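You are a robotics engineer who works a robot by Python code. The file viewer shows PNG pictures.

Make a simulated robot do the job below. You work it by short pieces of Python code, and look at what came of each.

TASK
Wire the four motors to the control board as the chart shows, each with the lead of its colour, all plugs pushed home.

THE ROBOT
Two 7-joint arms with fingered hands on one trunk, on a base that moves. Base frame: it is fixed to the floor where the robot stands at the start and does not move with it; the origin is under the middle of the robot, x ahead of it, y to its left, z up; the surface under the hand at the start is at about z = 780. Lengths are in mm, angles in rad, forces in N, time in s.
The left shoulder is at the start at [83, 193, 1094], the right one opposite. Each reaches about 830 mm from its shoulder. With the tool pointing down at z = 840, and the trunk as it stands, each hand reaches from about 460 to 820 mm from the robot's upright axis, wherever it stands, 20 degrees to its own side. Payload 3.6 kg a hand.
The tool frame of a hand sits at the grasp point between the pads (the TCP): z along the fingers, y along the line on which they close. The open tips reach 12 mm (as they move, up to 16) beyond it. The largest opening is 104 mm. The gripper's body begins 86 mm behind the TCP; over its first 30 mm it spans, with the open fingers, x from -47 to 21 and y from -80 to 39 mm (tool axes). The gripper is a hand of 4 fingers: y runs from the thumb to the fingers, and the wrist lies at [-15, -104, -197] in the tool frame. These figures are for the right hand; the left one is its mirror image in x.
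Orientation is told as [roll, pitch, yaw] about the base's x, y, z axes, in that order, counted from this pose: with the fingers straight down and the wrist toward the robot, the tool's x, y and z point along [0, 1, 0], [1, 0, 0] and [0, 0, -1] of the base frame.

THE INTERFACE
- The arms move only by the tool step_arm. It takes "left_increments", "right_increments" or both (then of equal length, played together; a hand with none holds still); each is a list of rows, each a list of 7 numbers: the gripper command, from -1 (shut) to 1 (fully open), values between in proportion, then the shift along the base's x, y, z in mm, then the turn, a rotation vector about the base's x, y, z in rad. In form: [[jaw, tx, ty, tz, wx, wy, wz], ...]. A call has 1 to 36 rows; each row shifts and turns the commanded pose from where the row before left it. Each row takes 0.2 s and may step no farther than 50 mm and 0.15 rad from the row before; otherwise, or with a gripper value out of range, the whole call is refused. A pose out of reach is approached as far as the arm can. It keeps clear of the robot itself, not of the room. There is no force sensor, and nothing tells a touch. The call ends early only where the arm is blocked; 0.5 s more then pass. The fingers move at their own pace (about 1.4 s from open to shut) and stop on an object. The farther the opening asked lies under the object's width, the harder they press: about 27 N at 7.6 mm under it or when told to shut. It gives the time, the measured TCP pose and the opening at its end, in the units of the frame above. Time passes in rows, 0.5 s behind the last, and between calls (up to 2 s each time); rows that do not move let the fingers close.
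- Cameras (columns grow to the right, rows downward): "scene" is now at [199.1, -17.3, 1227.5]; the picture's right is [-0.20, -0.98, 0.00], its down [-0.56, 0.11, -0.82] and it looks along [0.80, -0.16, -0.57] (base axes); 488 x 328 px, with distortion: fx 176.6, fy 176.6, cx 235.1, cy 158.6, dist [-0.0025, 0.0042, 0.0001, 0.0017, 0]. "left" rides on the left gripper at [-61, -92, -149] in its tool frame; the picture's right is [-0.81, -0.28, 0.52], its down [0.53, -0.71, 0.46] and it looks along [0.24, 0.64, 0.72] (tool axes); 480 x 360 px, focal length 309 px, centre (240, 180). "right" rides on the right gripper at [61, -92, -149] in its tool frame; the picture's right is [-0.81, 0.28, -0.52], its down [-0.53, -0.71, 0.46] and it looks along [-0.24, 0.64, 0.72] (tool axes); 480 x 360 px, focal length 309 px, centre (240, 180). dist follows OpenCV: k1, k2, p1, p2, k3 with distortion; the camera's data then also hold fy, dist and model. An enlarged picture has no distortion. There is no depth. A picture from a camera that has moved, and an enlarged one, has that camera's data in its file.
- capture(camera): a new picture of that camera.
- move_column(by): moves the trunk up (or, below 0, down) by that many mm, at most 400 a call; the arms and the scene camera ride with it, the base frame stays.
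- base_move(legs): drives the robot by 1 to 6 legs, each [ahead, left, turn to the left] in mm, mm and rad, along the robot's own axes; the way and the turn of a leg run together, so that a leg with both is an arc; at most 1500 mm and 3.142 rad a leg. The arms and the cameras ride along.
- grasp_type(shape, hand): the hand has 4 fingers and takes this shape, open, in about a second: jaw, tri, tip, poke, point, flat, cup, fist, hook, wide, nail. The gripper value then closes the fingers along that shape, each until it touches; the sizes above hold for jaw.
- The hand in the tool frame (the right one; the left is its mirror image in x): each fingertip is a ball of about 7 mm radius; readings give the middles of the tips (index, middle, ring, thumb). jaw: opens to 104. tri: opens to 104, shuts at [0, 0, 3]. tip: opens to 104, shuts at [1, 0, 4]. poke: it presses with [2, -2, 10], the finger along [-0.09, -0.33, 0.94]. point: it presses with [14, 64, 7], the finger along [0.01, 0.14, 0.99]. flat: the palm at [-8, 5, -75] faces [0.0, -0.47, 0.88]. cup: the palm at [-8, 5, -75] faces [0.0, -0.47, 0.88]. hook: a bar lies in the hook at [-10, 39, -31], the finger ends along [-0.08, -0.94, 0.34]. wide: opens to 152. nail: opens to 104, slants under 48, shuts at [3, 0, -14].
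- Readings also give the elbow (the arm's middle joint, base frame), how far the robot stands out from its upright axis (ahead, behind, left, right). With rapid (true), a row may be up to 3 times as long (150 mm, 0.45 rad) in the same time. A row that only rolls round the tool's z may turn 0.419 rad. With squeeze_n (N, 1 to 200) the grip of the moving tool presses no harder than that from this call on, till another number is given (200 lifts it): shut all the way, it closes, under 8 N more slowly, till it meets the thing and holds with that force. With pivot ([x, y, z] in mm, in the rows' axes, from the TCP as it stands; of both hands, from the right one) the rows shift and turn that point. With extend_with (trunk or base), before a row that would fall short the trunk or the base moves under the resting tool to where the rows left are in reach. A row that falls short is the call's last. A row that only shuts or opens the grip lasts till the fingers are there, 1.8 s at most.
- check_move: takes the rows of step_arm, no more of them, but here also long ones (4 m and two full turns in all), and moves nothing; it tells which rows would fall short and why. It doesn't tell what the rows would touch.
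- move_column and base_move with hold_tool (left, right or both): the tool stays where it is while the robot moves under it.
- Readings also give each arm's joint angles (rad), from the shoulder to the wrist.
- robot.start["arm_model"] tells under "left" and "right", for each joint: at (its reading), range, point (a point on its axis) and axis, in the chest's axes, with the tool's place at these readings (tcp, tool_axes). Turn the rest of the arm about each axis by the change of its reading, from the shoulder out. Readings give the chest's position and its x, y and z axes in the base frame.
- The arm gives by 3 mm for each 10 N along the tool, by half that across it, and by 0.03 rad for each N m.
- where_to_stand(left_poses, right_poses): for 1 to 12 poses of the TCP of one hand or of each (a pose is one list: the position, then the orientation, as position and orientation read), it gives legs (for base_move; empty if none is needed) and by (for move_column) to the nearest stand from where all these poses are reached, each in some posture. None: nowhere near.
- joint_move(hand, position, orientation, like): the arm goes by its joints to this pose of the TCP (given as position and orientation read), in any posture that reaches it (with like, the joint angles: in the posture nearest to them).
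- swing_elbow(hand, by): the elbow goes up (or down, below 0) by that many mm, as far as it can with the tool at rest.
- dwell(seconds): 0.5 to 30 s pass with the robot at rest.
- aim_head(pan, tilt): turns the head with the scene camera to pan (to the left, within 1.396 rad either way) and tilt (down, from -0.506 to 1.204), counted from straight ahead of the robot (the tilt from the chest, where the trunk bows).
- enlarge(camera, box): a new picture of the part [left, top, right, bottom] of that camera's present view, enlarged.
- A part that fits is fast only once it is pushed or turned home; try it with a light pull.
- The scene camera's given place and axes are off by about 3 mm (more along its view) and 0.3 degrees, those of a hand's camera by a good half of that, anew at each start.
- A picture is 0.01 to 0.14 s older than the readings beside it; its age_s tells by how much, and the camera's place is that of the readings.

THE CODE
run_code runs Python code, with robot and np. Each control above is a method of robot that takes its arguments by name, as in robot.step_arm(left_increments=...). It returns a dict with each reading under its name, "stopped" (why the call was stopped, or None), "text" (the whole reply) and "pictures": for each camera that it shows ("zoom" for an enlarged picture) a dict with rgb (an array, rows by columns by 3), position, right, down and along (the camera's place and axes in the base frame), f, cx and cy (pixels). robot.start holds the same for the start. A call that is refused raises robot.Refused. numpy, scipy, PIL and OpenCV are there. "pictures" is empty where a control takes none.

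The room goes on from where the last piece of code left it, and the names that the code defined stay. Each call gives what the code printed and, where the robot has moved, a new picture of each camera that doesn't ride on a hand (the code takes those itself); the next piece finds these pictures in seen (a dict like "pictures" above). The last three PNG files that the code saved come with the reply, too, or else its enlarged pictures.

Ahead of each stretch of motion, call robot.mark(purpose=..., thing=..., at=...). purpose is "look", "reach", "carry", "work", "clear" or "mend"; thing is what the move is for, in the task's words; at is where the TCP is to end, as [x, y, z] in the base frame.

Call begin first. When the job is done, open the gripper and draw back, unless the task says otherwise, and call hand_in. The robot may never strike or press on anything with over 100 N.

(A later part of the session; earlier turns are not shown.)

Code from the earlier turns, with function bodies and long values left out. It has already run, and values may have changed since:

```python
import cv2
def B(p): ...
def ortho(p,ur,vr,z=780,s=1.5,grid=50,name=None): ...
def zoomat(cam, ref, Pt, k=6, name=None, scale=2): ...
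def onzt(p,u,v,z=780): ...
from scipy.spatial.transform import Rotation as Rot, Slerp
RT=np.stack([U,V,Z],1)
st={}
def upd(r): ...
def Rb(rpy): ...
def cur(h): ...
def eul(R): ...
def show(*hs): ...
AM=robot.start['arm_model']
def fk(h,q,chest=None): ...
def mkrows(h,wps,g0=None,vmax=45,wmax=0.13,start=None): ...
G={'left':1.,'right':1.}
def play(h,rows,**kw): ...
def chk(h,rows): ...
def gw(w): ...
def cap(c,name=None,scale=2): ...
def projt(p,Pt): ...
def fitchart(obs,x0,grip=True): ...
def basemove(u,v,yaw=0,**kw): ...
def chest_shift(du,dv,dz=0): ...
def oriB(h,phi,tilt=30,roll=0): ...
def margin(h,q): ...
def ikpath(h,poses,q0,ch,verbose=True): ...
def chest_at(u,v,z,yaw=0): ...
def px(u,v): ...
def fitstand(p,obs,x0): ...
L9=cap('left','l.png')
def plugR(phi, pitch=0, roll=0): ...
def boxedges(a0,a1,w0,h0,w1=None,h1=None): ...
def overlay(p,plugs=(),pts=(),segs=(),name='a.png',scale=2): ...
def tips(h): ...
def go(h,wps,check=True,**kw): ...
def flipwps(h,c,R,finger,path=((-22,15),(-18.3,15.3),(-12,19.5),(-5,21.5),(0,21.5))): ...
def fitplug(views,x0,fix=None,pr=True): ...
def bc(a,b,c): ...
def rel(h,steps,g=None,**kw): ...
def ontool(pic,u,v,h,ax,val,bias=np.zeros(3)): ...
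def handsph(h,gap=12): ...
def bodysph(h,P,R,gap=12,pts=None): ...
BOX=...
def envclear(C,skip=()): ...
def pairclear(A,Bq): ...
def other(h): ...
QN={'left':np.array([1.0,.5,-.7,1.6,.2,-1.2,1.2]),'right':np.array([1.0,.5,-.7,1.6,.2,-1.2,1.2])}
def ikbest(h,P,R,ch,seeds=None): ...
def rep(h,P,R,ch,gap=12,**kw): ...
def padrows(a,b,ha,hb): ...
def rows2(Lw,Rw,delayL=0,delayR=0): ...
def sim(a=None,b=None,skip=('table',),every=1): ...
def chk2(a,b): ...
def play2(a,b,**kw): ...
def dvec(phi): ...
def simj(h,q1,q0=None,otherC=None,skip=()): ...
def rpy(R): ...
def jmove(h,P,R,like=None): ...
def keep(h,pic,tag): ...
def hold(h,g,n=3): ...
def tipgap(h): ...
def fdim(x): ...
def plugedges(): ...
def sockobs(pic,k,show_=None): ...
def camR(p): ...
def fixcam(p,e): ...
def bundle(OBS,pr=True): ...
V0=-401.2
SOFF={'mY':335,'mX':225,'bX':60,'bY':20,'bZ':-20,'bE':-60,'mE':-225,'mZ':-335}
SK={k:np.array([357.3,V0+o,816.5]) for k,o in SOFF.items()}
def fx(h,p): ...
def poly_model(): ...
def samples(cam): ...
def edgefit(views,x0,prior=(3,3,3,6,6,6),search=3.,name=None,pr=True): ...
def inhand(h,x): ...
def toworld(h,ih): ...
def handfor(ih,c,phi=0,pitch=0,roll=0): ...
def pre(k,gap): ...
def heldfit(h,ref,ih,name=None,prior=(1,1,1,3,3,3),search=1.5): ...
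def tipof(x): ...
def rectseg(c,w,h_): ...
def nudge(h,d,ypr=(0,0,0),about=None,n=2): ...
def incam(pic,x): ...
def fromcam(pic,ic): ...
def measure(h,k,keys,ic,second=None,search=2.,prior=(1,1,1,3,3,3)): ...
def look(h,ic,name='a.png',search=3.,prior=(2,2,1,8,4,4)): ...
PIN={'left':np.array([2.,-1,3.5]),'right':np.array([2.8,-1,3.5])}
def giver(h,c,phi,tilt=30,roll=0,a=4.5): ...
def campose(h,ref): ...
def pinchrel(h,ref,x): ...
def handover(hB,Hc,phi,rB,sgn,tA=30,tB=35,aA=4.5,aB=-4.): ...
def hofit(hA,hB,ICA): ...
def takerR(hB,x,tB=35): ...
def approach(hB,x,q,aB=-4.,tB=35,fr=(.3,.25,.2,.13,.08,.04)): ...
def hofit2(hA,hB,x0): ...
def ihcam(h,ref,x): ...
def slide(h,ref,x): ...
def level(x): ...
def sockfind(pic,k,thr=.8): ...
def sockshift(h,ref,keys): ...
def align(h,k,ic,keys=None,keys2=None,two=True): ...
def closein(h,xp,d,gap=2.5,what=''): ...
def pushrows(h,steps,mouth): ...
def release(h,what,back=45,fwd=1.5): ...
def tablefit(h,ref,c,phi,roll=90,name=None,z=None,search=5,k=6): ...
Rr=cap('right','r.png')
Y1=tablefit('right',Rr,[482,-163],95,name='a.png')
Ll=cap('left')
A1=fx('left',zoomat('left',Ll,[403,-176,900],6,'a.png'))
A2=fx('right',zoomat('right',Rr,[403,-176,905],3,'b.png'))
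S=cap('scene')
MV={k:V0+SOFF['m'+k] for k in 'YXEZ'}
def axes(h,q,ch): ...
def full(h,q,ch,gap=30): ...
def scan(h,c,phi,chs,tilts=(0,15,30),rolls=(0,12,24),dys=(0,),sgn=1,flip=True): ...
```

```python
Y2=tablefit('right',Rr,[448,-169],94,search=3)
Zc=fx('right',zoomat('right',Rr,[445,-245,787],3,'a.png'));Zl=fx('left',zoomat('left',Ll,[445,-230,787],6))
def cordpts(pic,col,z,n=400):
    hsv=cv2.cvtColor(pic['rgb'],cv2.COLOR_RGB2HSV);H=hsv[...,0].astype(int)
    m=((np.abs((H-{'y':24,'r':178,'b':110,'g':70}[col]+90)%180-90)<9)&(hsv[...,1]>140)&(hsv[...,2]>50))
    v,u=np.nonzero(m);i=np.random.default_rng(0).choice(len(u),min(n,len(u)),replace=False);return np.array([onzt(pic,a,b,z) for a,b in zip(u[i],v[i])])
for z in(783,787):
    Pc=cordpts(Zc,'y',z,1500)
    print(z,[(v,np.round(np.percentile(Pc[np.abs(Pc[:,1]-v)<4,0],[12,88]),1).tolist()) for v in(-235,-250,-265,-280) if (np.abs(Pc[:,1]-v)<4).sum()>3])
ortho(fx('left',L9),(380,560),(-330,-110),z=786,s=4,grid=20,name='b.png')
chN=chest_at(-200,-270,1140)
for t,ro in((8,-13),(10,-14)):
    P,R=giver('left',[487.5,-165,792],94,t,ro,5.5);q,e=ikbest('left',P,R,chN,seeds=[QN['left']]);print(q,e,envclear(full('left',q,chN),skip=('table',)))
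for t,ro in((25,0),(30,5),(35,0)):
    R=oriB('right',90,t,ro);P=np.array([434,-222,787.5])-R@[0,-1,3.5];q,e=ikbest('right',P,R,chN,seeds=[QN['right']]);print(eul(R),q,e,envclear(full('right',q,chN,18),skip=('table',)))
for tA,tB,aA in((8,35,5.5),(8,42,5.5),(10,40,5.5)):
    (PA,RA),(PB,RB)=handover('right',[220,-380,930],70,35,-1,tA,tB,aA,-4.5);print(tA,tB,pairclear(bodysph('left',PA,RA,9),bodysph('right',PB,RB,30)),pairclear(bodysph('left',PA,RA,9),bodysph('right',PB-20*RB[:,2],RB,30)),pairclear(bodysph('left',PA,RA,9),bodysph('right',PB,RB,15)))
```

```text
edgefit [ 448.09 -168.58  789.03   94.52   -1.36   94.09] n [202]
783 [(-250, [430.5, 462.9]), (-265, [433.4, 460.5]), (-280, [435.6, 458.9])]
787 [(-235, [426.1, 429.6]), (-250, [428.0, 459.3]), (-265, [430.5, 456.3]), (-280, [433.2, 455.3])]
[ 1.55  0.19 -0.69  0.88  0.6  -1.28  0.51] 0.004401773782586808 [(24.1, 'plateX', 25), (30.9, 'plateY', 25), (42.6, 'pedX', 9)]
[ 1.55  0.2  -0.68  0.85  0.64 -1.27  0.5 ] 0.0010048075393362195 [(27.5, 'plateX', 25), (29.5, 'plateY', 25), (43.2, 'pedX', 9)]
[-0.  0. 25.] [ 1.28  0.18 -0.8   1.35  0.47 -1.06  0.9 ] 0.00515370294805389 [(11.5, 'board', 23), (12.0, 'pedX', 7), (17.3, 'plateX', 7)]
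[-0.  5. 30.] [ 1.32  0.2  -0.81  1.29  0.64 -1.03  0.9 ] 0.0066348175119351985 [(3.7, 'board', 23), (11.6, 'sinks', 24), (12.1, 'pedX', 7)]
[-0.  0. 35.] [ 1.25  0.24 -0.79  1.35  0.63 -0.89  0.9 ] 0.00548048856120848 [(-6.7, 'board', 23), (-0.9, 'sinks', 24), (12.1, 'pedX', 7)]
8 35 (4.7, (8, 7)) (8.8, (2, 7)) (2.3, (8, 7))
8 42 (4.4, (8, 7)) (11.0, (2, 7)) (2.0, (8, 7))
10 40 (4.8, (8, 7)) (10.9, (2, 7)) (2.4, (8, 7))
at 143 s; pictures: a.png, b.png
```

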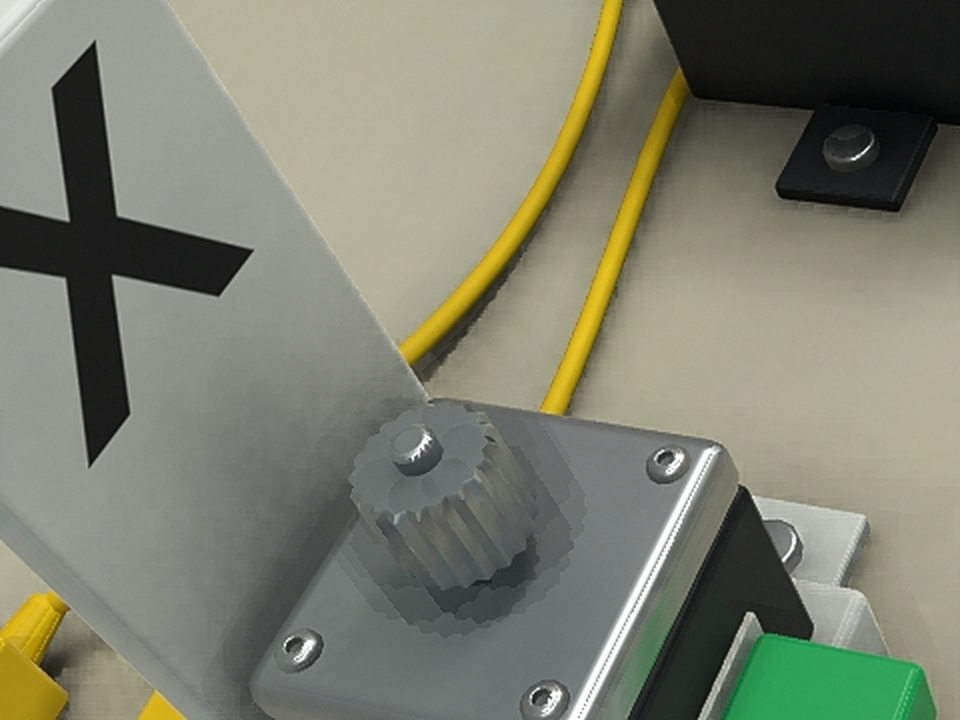

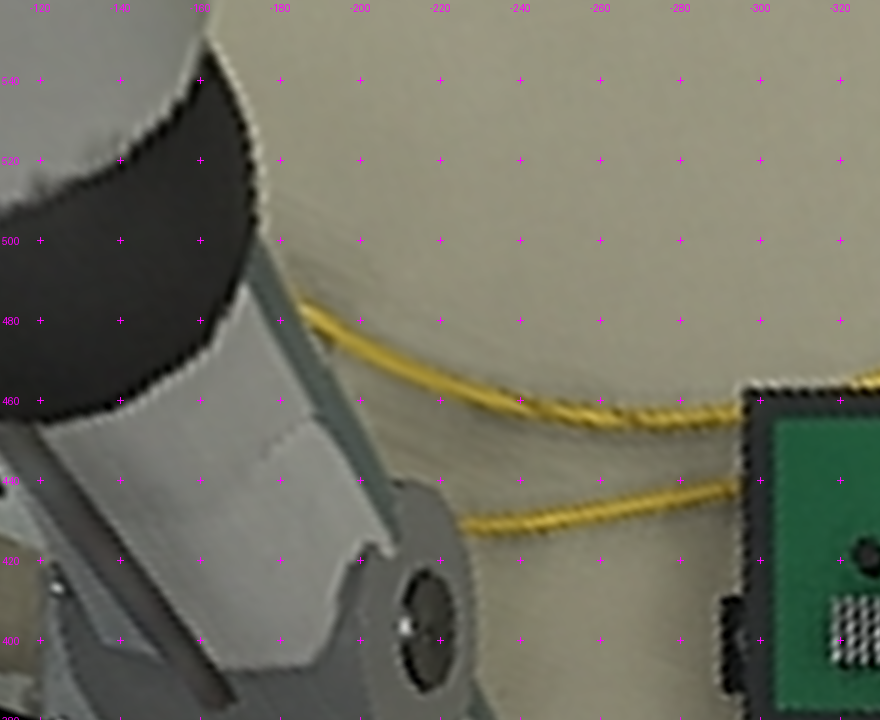

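```python
RRc=oriB('right',90,20,0);PRc=np.array([429,-226,787.5])-RRc@[0,-1,3.5]
sh=np.array([-245.5+198,-28.3+270,0]);dz=np.array([0,0,62.])
PRw=np.array([340,-420,960.])+sh+dz
R1=Slerp([0,1],Rot.from_matrix([cur('right')[1],RRc]))(.3).as_matrix()
b=mkrows('right',[([285,-180,925],R1,None,35),(PRw,RRc,gw(20),40)])
RLy=oriB('left',274,16,-14.5);a=mkrows('left',[(np.array([330,-110,975.])+sh+dz,RLy,gw(24),25)]);a,b=padrows(a,b,'left','right');sim(a,b)
robot.mark(purpose='reach',thing='plugs of the yellow lead',at=list(B([487,-160,795])))
if chk2(a,b):
    play2(a,b);basemove(-198,-270,0);print(st['stopped']);upd(robot.move_column(by=-62));upd(robot.aim_head(pan=0.0,tilt=0.75))
show();Ll=cap('left','l.png');Rr=cap('right','r.png')
```

```text
sim 13 {'pair': (169.8, (7, 26), 0), 'left': (97.9, 'chart', 6, 6), 'right': (45.8, 'motX', 0, 0)} ikerr {'left': np.float64(0.0), 'right': np.float64(0.0)}
    left [ 2.    0.96 -1.38  1.85  1.4  -1.32  1.1 ] elb [  24.  401. 1194.]
    right [ 1.41  0.88 -0.76  2.01  1.02 -1.35  0.99] elb [   3. -451. 1088.]
reach ok
None
left p [ 328.84 -106.76  974.5 ] ypr [  4.18  14.84 -15.93] w 23.2 q [1.681, 0.855, -0.831, 1.895, 1.223, -1.616, 1.042] elb [  85.53  141.08 1054.8 ]
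right p [ 342.83 -417.53  959.2 ] ypr [ 0.57  0.17 20.28] w 22.1 q [1.335, 0.771, -0.517, 2.053, 0.946, -1.508, 0.918] elb [  64.42 -670.9   981.6 ]
base [-196.28 -272.48] 0.005 chest [-137.72 -273.15 1138.7 ] pitch 0.488 stopped None t 151.5
at 151 s; pictures: scene, l.png, r.png
```

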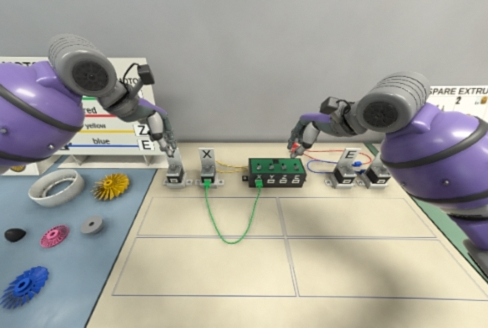

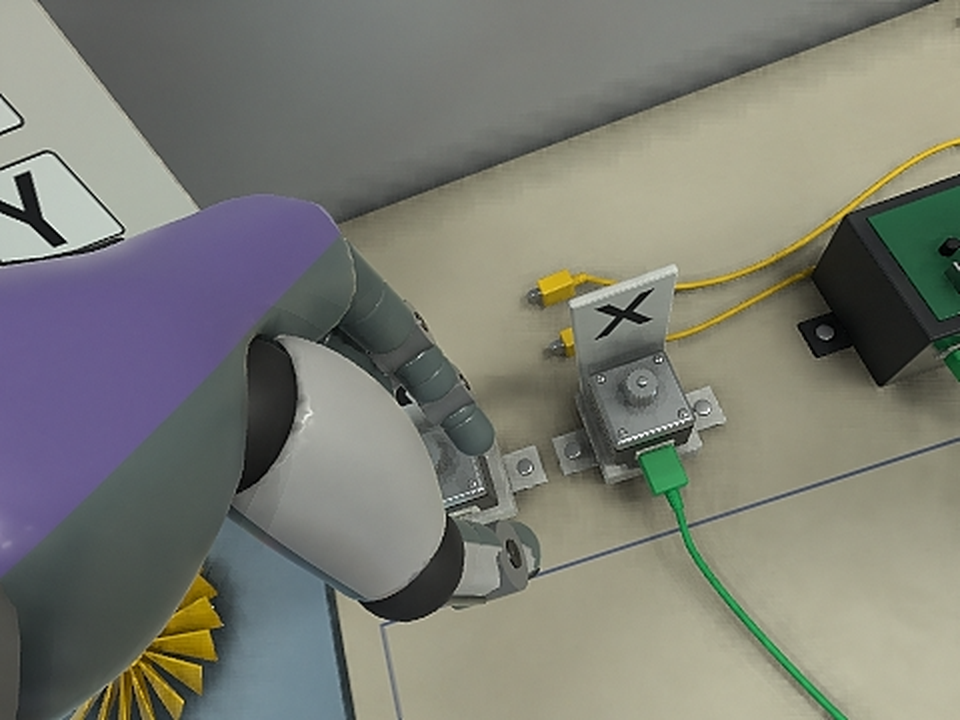

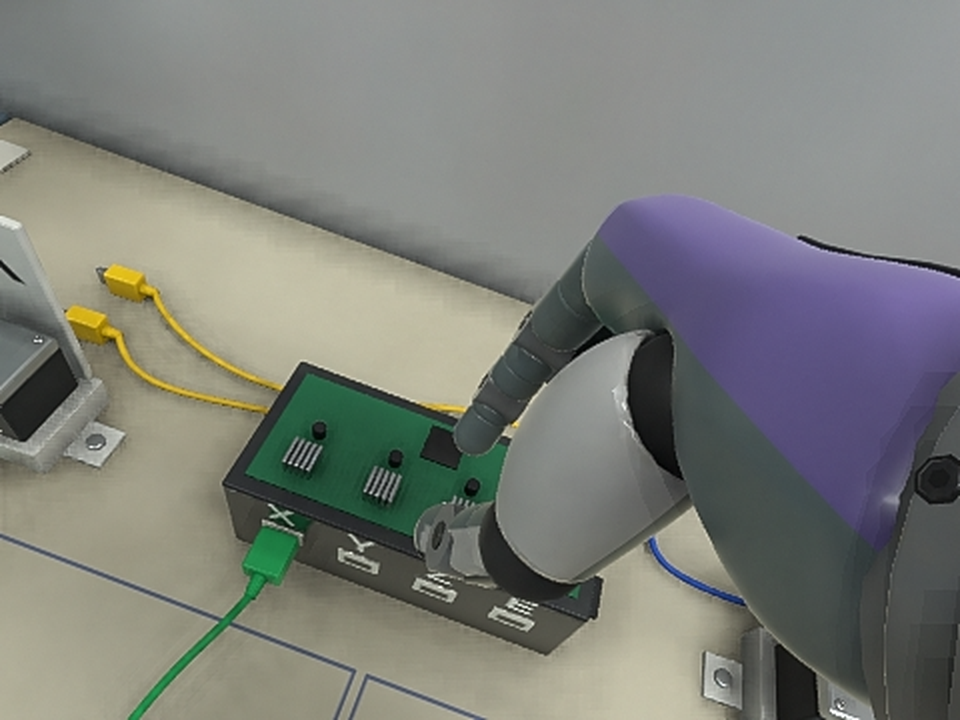

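```python
Y1l=tablefit('left',Ll,Y1,94,search=4);Y1r=tablefit('right',Rr,Y1,94,search=4);Y2r=tablefit('right',Rr,Y2,94,search=4)
Y1=(Y1l+Y1r)/2
PA0,RA0=giver('left',[Y1[0],Y1[1],792.6],94,16,-14.5,5.5)
wp=[([470,-150,965],RA0,gw(22),35),(PA0+[3,0,110],None,None,30),(PA0+[2,0,30],None,None,22),(PA0+[0,0,8],None,None,11)]
a=mkrows('left',wp);sim(a,None)
robot.mark(purpose='reach',thing='far plug of the yellow lead',at=list(B(PA0)))
go('left',wp);show('left')
Ll=cap('left');xg=edgefit([fx('left',zoomat('left',Ll,Y1[:3],5))],Y1,prior=(3,3,1,3,3,3),search=4,name='a.png');q=pinchrel('left',Ll,xg);print(st['left_fingertips'],tips('left')[0],tips('left')[3])
Rr=cap('right','r.png')
```

```text
edgefit [ 486.95 -162.22  788.94   91.01    2.06   93.33] n [220]
edgefit [ 488.29 -160.27  789.34   92.09    1.12   92.54] n [213]
edgefit [ 448.15 -165.11  789.05   96.13   -4.86   93.2 ] n [174]
sim 15 {'pair': (216.4, (27, 2), 14), 'left': (15.4, 'chart', 26, 6), 'right': (90.5, 'sinks', 0, 0)} ikerr {'left': np.float64(0.0), 'right': 0}
    left [ 1.67  0.35 -1.01  0.92  1.01 -1.15  0.62] elb [ 157.    5. 1014.]
    right [ 1.33  0.77 -0.52  2.05  0.95 -1.51  0.92] elb [  66. -672.  983.]
left p [ 488.68 -156.07  804.6 ] ypr [  4.07  14.73 -15.93] w 20.0 q [1.67, 0.346, -0.991, 0.906, 1.004, -1.157, 0.613] elb [ 155.33    5.16 1013.  ]
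base [-196.28 -272.48] 0.005 chest [-138.07 -272.86 1137.5 ] pitch 0.49 stopped None t 154.9
edgefit [ 485.06 -162.22  789.62   92.88    0.45   93.05] n [164]
pinch in plug axes [ 6.75 13.14  2.18] pinch line [ 0.02 -0.2   0.98]
[[-0.3, 18.7, 4.6], [8.7, -2.7, -46.7], [25.4, -7.2, -55.2], [0.4, -19.4, 3.0]] [ 505.73 -156.41  795.65] [ 469.24 -157.89  806.63]
at 155 s; pictures: scene, a.png, r.png
```

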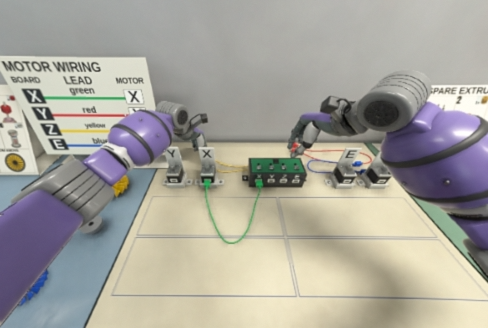

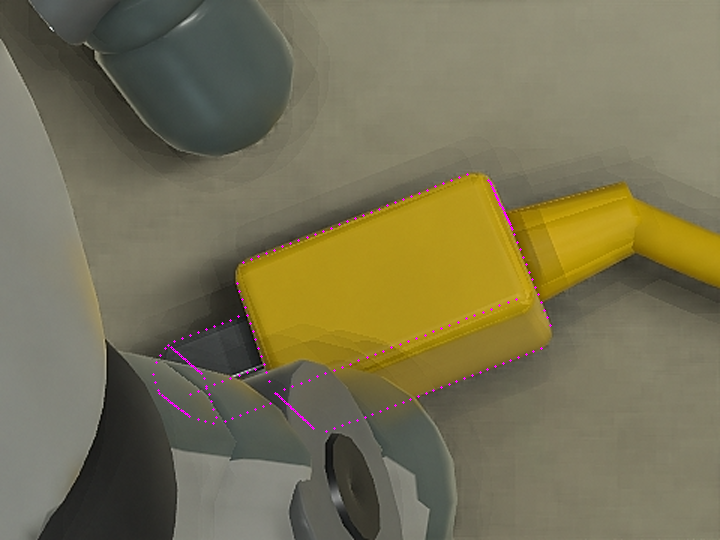

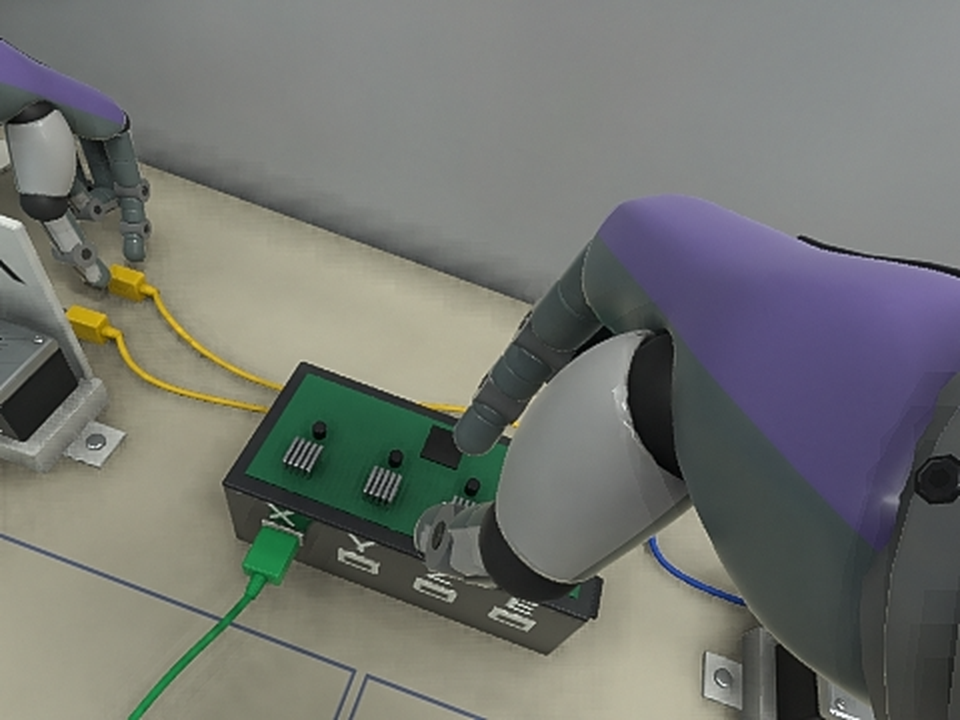

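```python
import inspect
show()
```

```text
left p [ 488.68 -156.07  804.6 ] ypr [  4.07  14.73 -15.93] w 20.0 q [1.67, 0.346, -0.991, 0.906, 1.004, -1.157, 0.613] elb [ 155.33    5.16 1013.  ]
right p [ 342.83 -417.53  959.2 ] ypr [ 0.57  0.29 20.28] w 22.1 q [1.34, 0.771, -0.515, 2.053, 0.949, -1.511, 0.92] elb [  65.74 -671.4   983.  ]
base [-196.28 -272.48] 0.005 chest [-138.07 -272.86 1137.5 ] pitch 0.49 stopped None t 154.9
at 155 s; pictures: none, as the robot has not moved
```

```python
sc=cap('scene','a.png',3);L=cap('left','b.png');Rr=cap('right','c.png')
print(PRc, eul(RRc))
```

```text
[ 430.   -227.2   790.79] [-0.  0. 20.]
at 155 s; pictures: a.png, b.png, c.png
```

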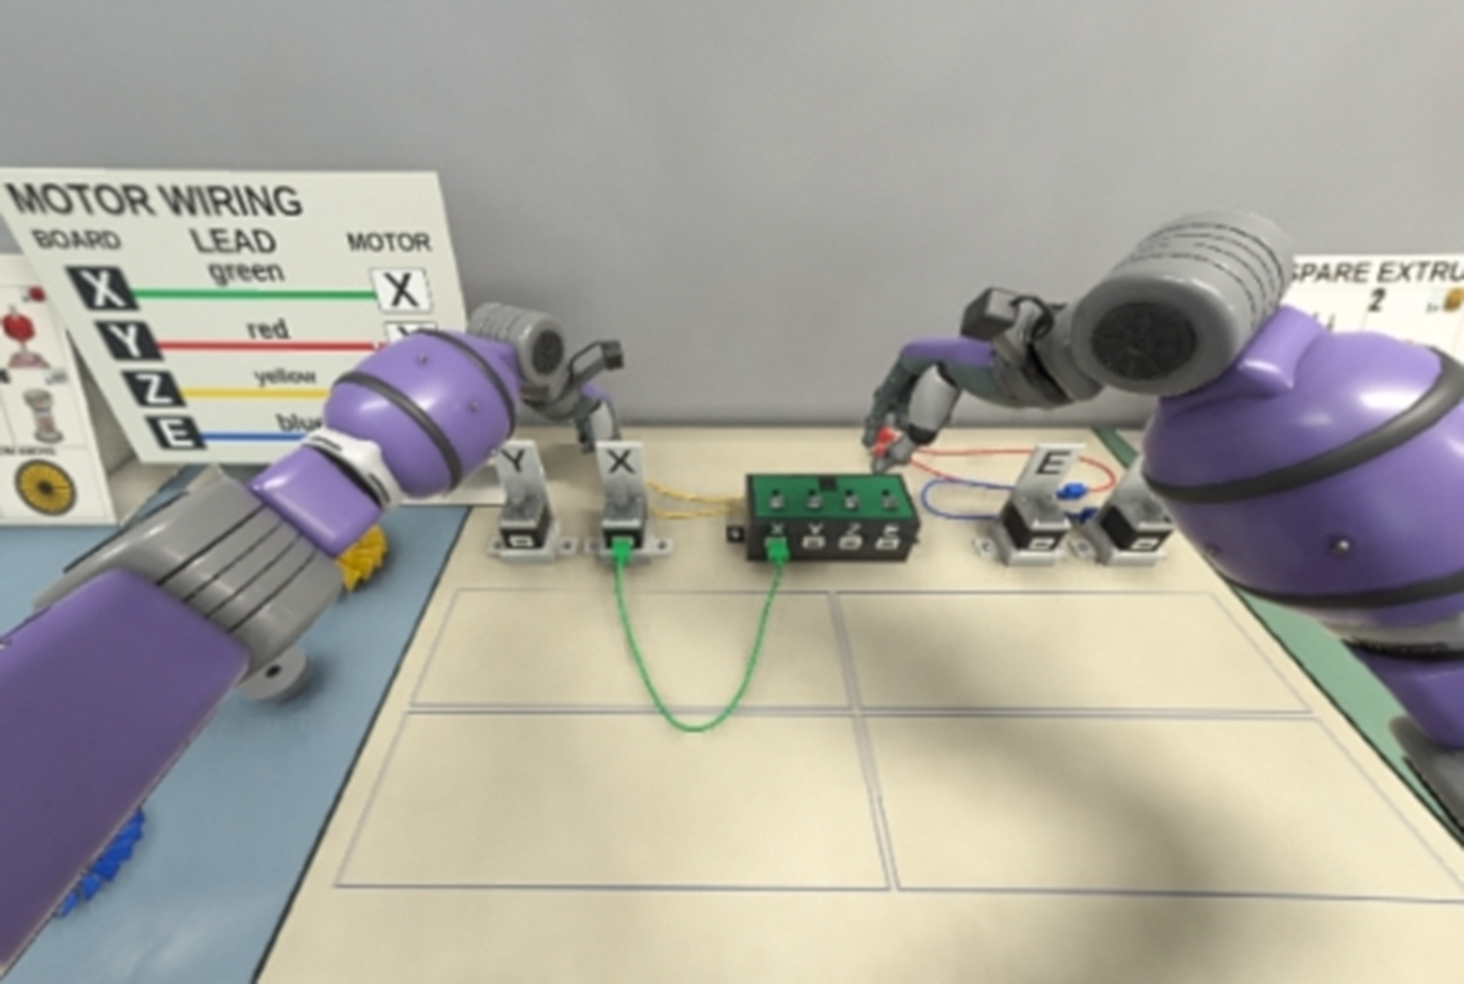

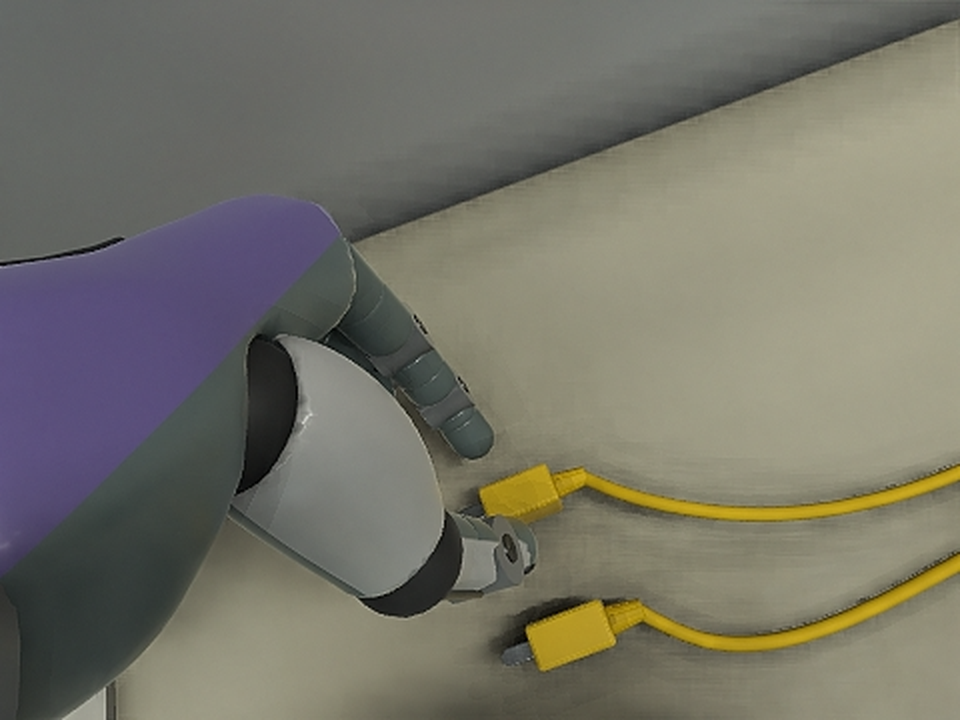

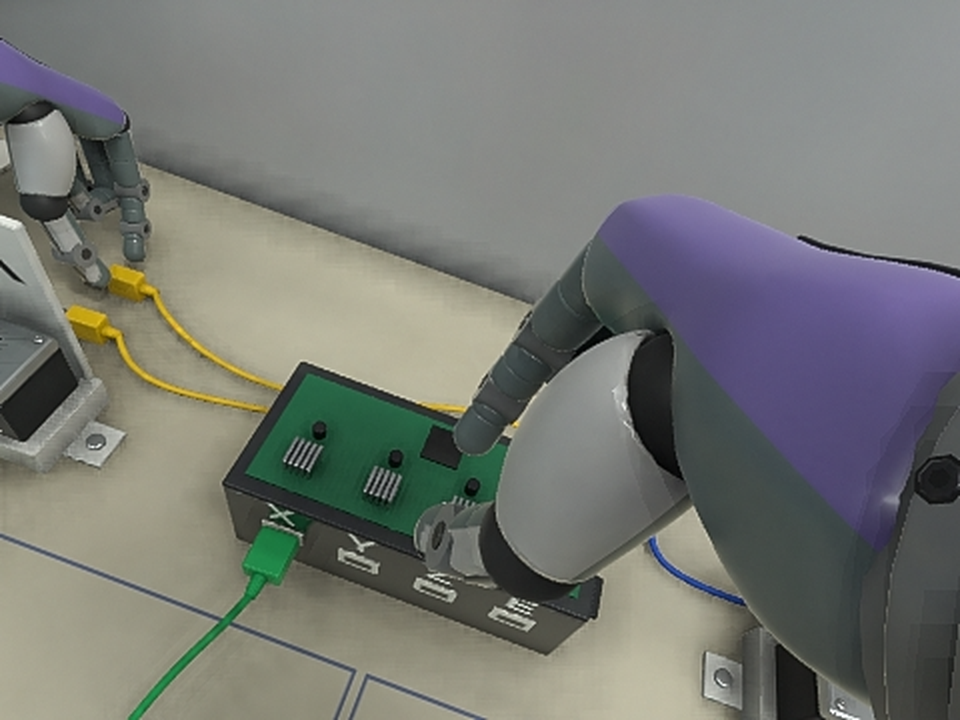

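```python
x1=tablefit('left',L,(486.5,-162),93,name='a.png')
q=pinchrel('left',L,x1)
print(np.round(tips('left'),1))
zr=zoomat('right',Rr,[486,-162,795],6,'b.png')
xr=tablefit('right',Rr,(486.5,-162),93)
p,R=campose('left',L);print('campose',p,eul(R), 'pin',p+R@PIN['left'])
print([np.round(p+R@np.array(t),1) for t in st['left_fingertips']])
```

```text
edgefit [ 485.15 -162.2   789.2    92.81    0.56   93.14] n [152]
pinch in plug axes [ 6.71 13.57  2.03] pinch line [ 0.03 -0.2   0.98]
[[ 505.7 -156.4  795.6]
 [ 495.4 -134.4  846.4]
 [ 490.6 -116.3  851. ]
 [ 469.2 -157.9  806.6]]
edgefit [ 488.48 -160.01  789.17   91.49    1.98   94.55] n [169]
campose [ 489.6  -156.06  806.11] [  4.22  14.5  -15.71] pin [ 487.59 -155.23  802.57]
[array([ 506.7, -156.3,  797.2]), array([ 496.1, -134.5,  848. ]), array([ 491.3, -116.4,  852.7]), array([ 470.2, -157.9,  808.1])]
at 155 s; pictures: a.png, b.png
```

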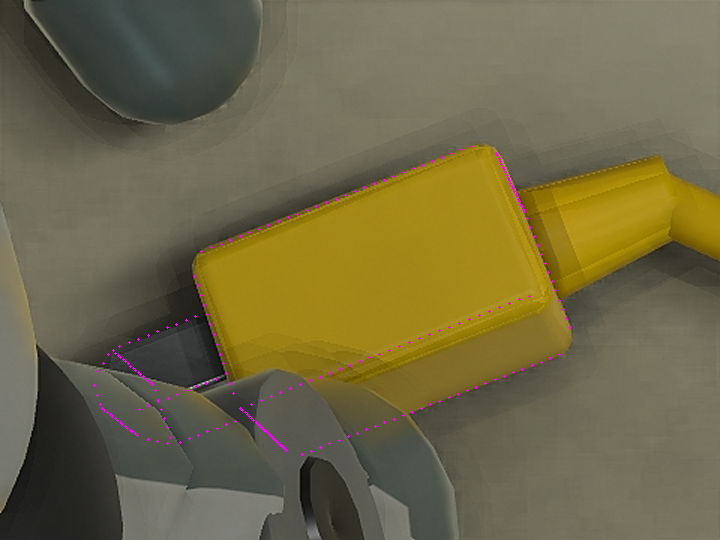

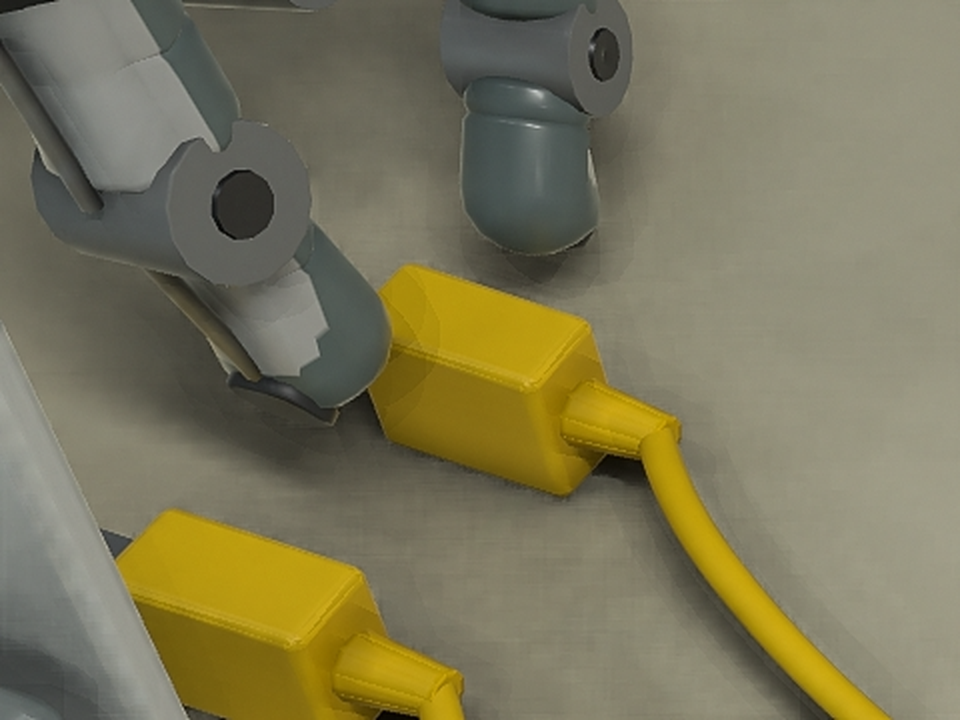

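```python
p,R=cur('left');d=np.array([-2.3,-1.8,-9.8])
robot.mark(purpose='reach',thing='yellow lead, far plug',at=list(B(p+d)))
rows=[[gw(20),*map(float,RT@(d*[.6,.6,.45])),0,0,0],[gw(17),*map(float,RT@(d*[.4,.4,.35])),0,0,0],[gw(15),*map(float,RT@(d*[0,0,.2])),0,0,0]]+[[-1.,0,0,0,0,0,0]]*4
play('left',rows,squeeze_n=10)
show('left');print(tipgap('left'),np.round(tips('left'),1))
L=cap('left');Rr=cap('right')
z=fx('left',zoomat('left',L,x1[:3],6));xa=edgefit([z],x1,prior=(2,2,1,8,8,12),search=3,name='a.png');pinchrel('left',L,xa)
zoomat('right',Rr,[486,-162,795],6,'b.png');
```

```text
left p [ 487.47 -158.49  795.4 ] ypr [  4.07  14.67 -16.04] w 10.7 q [1.653, 0.342, -0.993, 0.906, 0.995, -1.14, 0.614] elb [ 153.71    2.67 1011.3 ]
base [-196.28 -272.48] 0.005 chest [-138.07 -272.86 1137.5 ] pitch 0.49 stopped None t 157.1
23.6 [[ 497.1 -159.6  789.4]
 [ 496.1 -134.5  845.4]
 [ 491.4 -116.7  847.5]
 [ 474.8 -160.3  797.2]]
edgefit [ 486.7  -162.43  790.16   91.19   -0.22   91.31] n [135]
pinch in plug axes [ 5.67  2.23 -1.54] pinch line [ 0.05 -0.23  0.97]
at 157 s; pictures: scene, a.png, b.png
```

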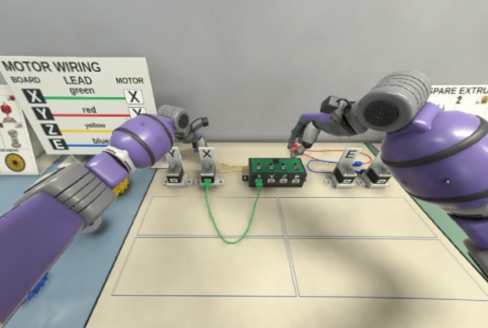

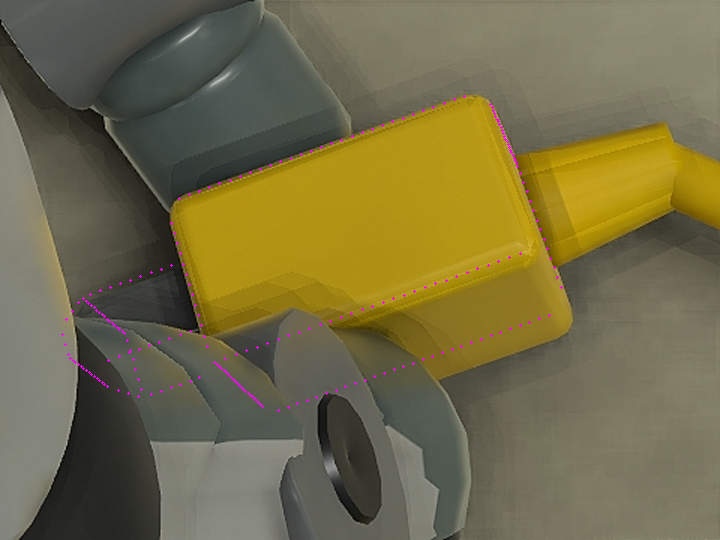

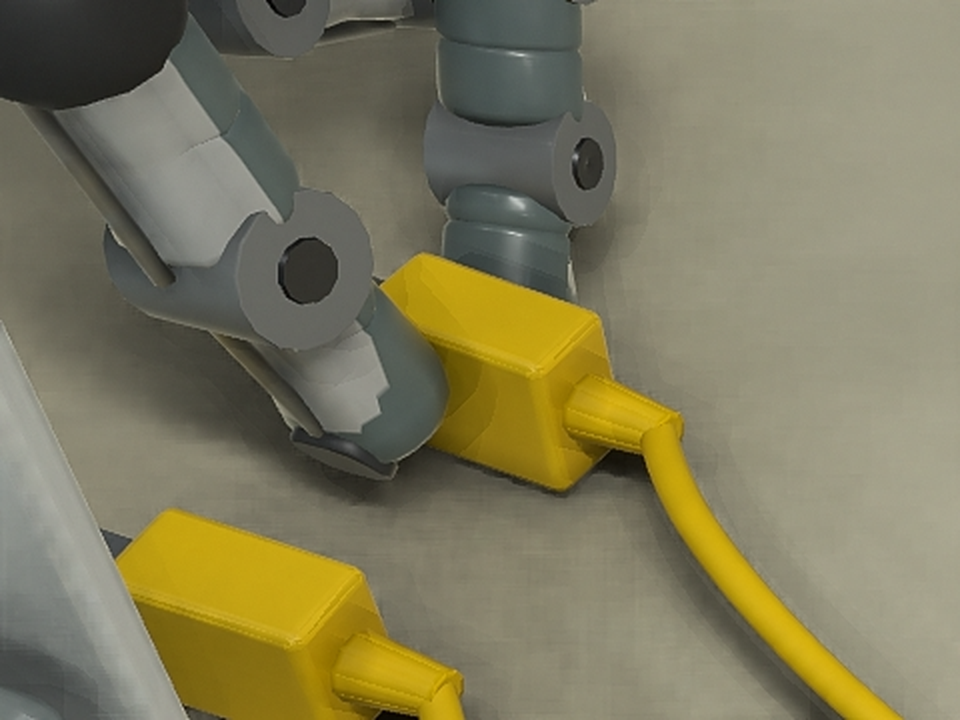

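```python
xa=edgefit([z],np.r_[xa[:5],104],prior=(2,2,1,8,8,6),search=2,name='a.png');pinchrel('left',L,xa)
ICA=incam(fx('left',L),xa)
pL,RL=cur('left')
for tgt in ([490,-160,960],[495,-150,980]):
    a,b=rows2([(pL+[0,-2,20],None,-1,10),(pL+[0,-3,60],None,-1,20),(tgt,None,-1,35)],[(PRc+[0,-35,95],RRc,gw(20),35)],delayR=4)
    chk2(a,b);sim(a,b)
    b2=mkrows('right',[(PRc+[0,-35,95],RRc,gw(20),35),(PRc+[0,-6,25],RRc,gw(16),25),(PRc,RRc,gw(14),10)]);b2=[[G['right'],0,0,0,0,0,0]]*4+b2
    a2,b2=padrows(a,b2,'left','right');sim(a2,b2)
```

```text
edgefit [ 485.76 -162.47  790.74   91.59   -0.32   98.91] n [150]
pinch in plug axes [ 5.69  1.58 -0.76] pinch line [ 0.04 -0.1   0.99]
reach ok
sim 10 {'pair': (99.3, (7, 6), 9), 'left': (19.1, 'chart', 26, 0), 'right': (44.5, 'sinks', 7, 7)} ikerr {'left': np.float64(0.0), 'right': np.float64(0.0)}
    left [ 1.91  0.36 -0.94  1.    1.07 -1.45  0.68] elb [ 175.   11. 1083.]
    right [ 1.47  0.3  -0.81  1.57  0.59 -1.35  0.96] elb [ 136. -536.  961.]
sim 17 {'pair': (91.0, (7, 6), 11), 'left': (19.1, 'chart', 26, 0), 'right': (14.9, 'pedX', 7, 16)} ikerr {'left': np.float64(0.0), 'right': np.float64(0.0)}
    left [ 1.91  0.36 -0.94  1.    1.07 -1.45  0.68] elb [ 175.   11. 1083.]
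    right [ 1.36  0.21 -0.9   1.4   0.45 -1.13  0.98] elb [ 119. -507.  928.]
reach ok
sim 10 {'pair': (111.7, (7, 6), 9), 'left': (15.2, 'chart', 26, 7), 'right': (44.5, 'sinks', 7, 7)} ikerr {'left': np.float64(0.0), 'right': np.float64(0.0)}
    left [ 1.95  0.36 -0.93  0.94  1.08 -1.47  0.64] elb [ 177.    9. 1097.]
    right [ 1.47  0.3  -0.81  1.57  0.59 -1.35  0.96] elb [ 136. -536.  961.]
sim 17 {'pair': (108.6, (7, 6), 11), 'left': (15.2, 'chart', 26, 7), 'right': (14.9, 'pedX', 7, 16)} ikerr {'left': np.float64(0.0), 'right': np.float64(0.0)}
    left [ 1.95  0.36 -0.93  0.94  1.08 -1.47  0.64] elb [ 177.    9. 1097.]
    right [ 1.36  0.21 -0.9   1.4   0.45 -1.13  0.98] elb [ 119. -507.  928.]
at 157 s; pictures: scene, a.png
```

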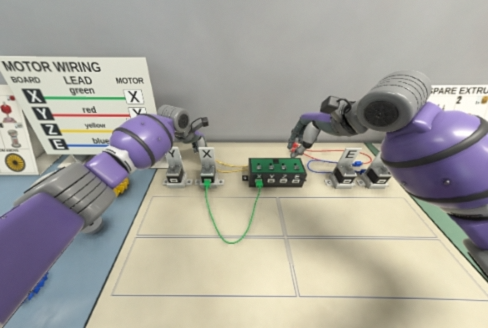

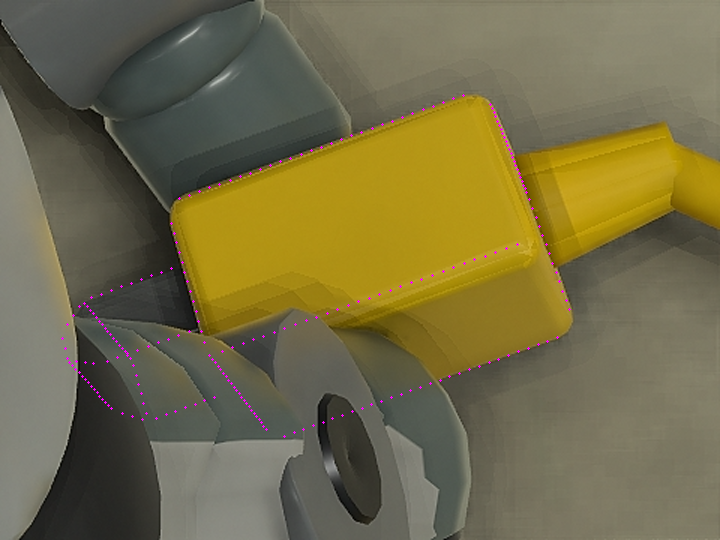

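```python
tgt=np.array([490,-165,935.])
robot.mark(purpose='carry',thing='yellow lead, far plug',at=list(B(tgt)))
a,b=rows2([(pL+[0,-2,20],None,-1,10),(pL+[0,-3,60],None,-1,20),(tgt,None,-1,30)],[(PRc+[0,-28,80],RRc,gw(20),35)],delayR=3)
play2(a,b);show();print(tipgap('left'))
L=cap('left','a.png');Rr=cap('right','b.png')
x0=fromcam(fx('left',L),ICA);xa=edgefit([fx('left',zoomat('left',L,x0[:3],6))],x0,prior=(2,2,2,8,8,8),search=3,name='c.png');pinchrel('left',L,xa)
```

```text
left p [ 489.7  -165.38  934.5 ] ypr [  4.07  14.67 -16.04] w 9.2 q [1.852, 0.361, -0.946, 1.011, 1.045, -1.405, 0.684] elb [ 171.06   11.39 1069.  ]
right p [ 429.7  -254.12  871.5 ] ypr [ 0.17 -0.11 20.34] w 22.1 q [1.431, 0.276, -0.81, 1.548, 0.552, -1.314, 0.951] elb [ 128.29 -526.55  954.9 ]
base [-196.37 -272.52] 0.005 chest [-137.49 -271.95 1138.7 ] pitch 0.488 stopped None t 159.6
23.8
edgefit [ 488.19 -168.17  929.51   91.78   -3.78   98.42] n [156]
pinch in plug axes [ 5.64  0.54 -0.3 ] pinch line [ 0.02 -0.11  0.99]
at 160 s; pictures: scene, a.png, b.png, c.png
```

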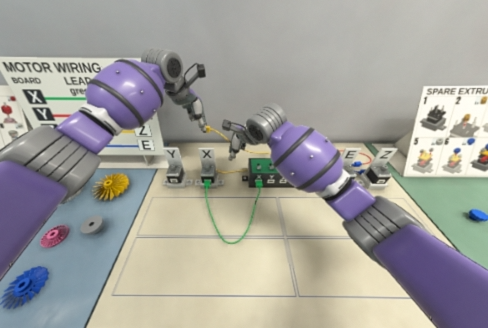

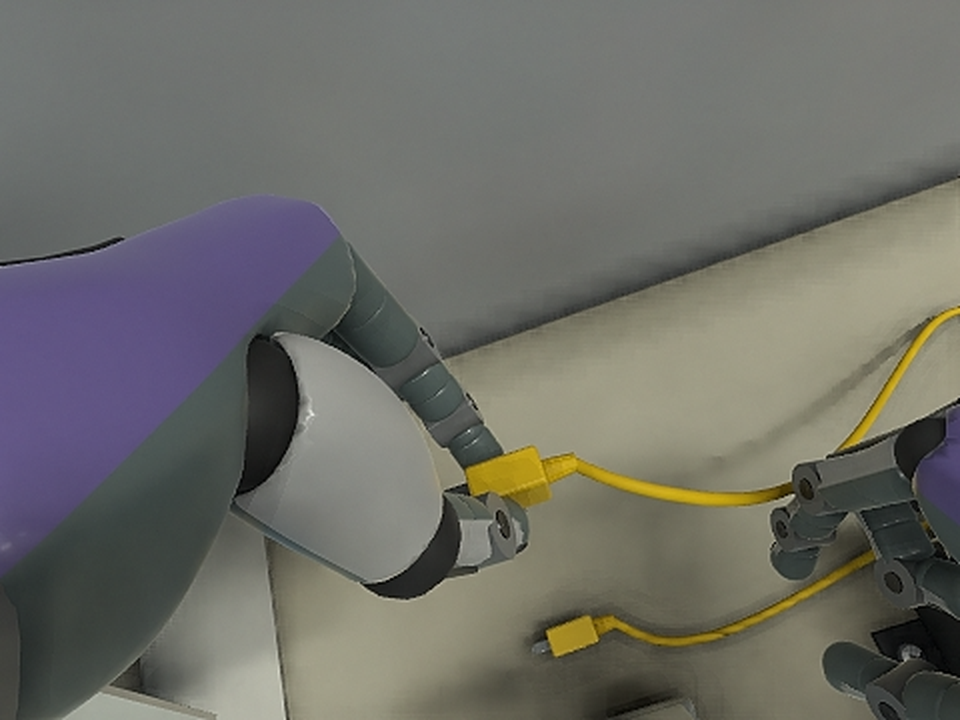

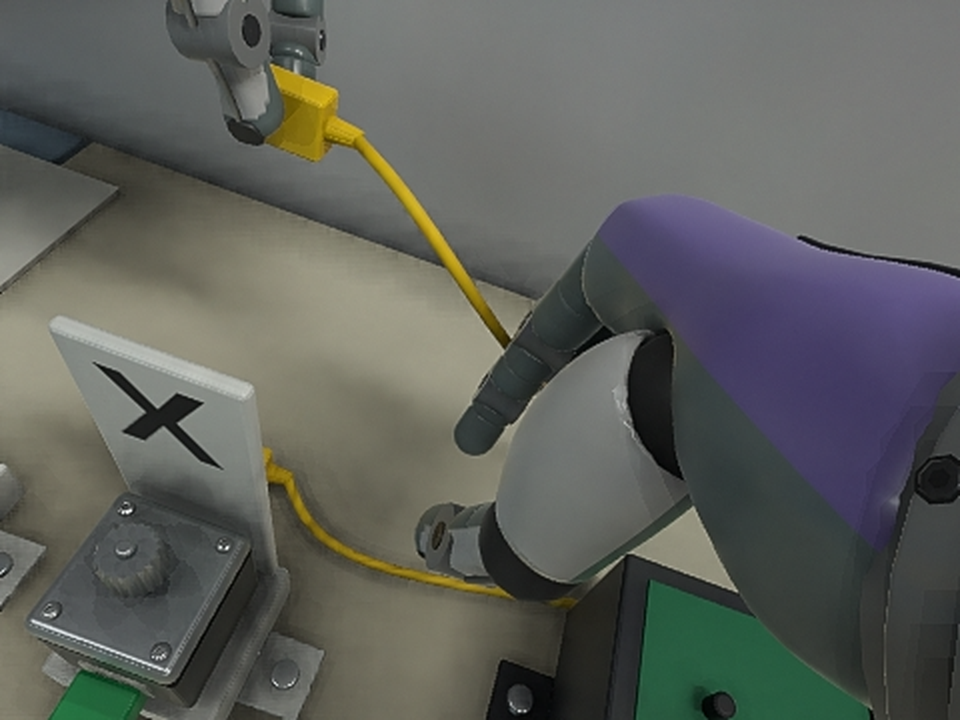

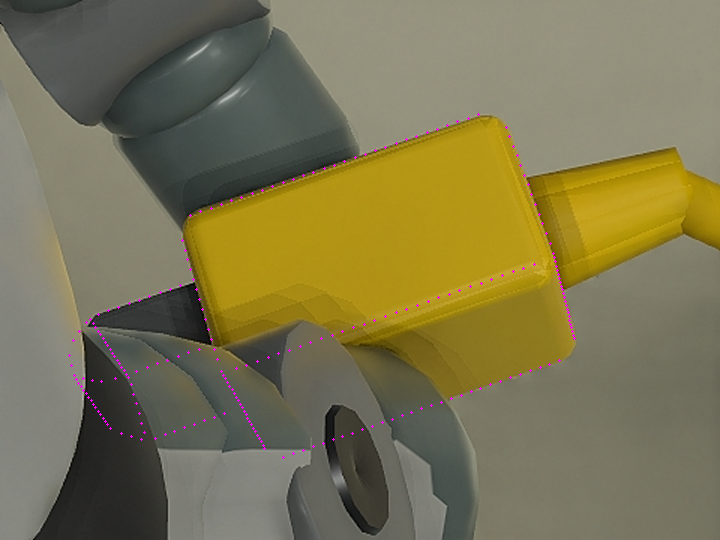

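```python
Lf=fx('left',L);Rf=fx('right',Rr)
zl=fx('left',zoomat('left',L,[432,-226,785],4,'a.png'));zr=fx('right',zoomat('right',Rr,[432,-226,785],4,'b.png'))
def ymask(p):
    r=p['rgb'].astype(float);return (r[...,0]>r[...,2]*2.2+20)&(r[...,1]>r[...,2]*1.8+10)&(r[...,0]>70)&(r[...,1]>.55*r[...,0])
from scipy import ndimage as ndi
def carve(views,mask,ur,vs,zr_):
    D=[ndi.distance_transform_edt(mask(p))-ndi.distance_transform_edt(~mask(p)) for p in views]
    for v in vs:
        U,Zz=np.meshgrid(np.arange(*ur,.25),np.arange(*zr_,.25));P=np.c_[U.ravel(),np.full(U.size,v),Zz.ravel()];s=np.full(len(P),1e9);tot=0
        for p,d in zip(views,D):
            uv=projt(p,P);k=p['f']/np.linalg.norm(B(P[len(P)//2])-p['position'])
            val=ndi.map_coordinates(d,[uv[:,1],uv[:,0]],order=1,cval=-99)/k;s=np.minimum(s,val);tot=tot+val
        i=tot.argmax();print(v,P[i],round(s[i],2))
carve([zl,zr],ymask,(405,460),range(-200,-262,-10),(778,805))
for p in (zl,zr):
    m=ymask(p);ys,xs=np.nonzero(m)
    for zz in (782,786):
        P=np.array([onzt(p,x_,y_,zz) for x_,y_ in zip(xs[::7],ys[::7])])
        print(zz,[(v,round(float(np.median(P[(abs(P[:,1]-v)<2)&(P[:,0]<450),0])),1)) for v in range(-206,-260,-10) if ((abs(P[:,1]-v)<2)&(P[:,0]<450)).any()])
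```

```text
-200 [ 432.25 -200.    795.5 ] 2.06
-210 [ 429.   -210.    791.25] 2.08
-220 [ 427.5 -220.   789.5] 2.06
-230 [ 427.5  -230.    788.25] 2.05
-240 [ 428.25 -240.    787.75] 2.01
-250 [ 429.25 -250.    787.75] 2.0
-260 [ 431.   -260.    787.25] 2.06
782 [(-206, 429.9), (-216, 427.5), (-226, 427.0), (-236, 427.4), (-246, 428.6), (-256, 429.6)]
786 [(-206, 429.9), (-216, 427.7), (-226, 427.3), (-236, 427.7), (-246, 428.9), (-256, 430.1)]
782 [(-206, 433.4), (-216, 430.7), (-226, 429.9), (-236, 429.9), (-246, 430.9), (-256, 432.2)]
786 [(-206, 432.1), (-216, 429.2), (-226, 428.4), (-236, 428.5), (-246, 429.4), (-256, 430.7)]
at 160 s; pictures: a.png, b.png
```

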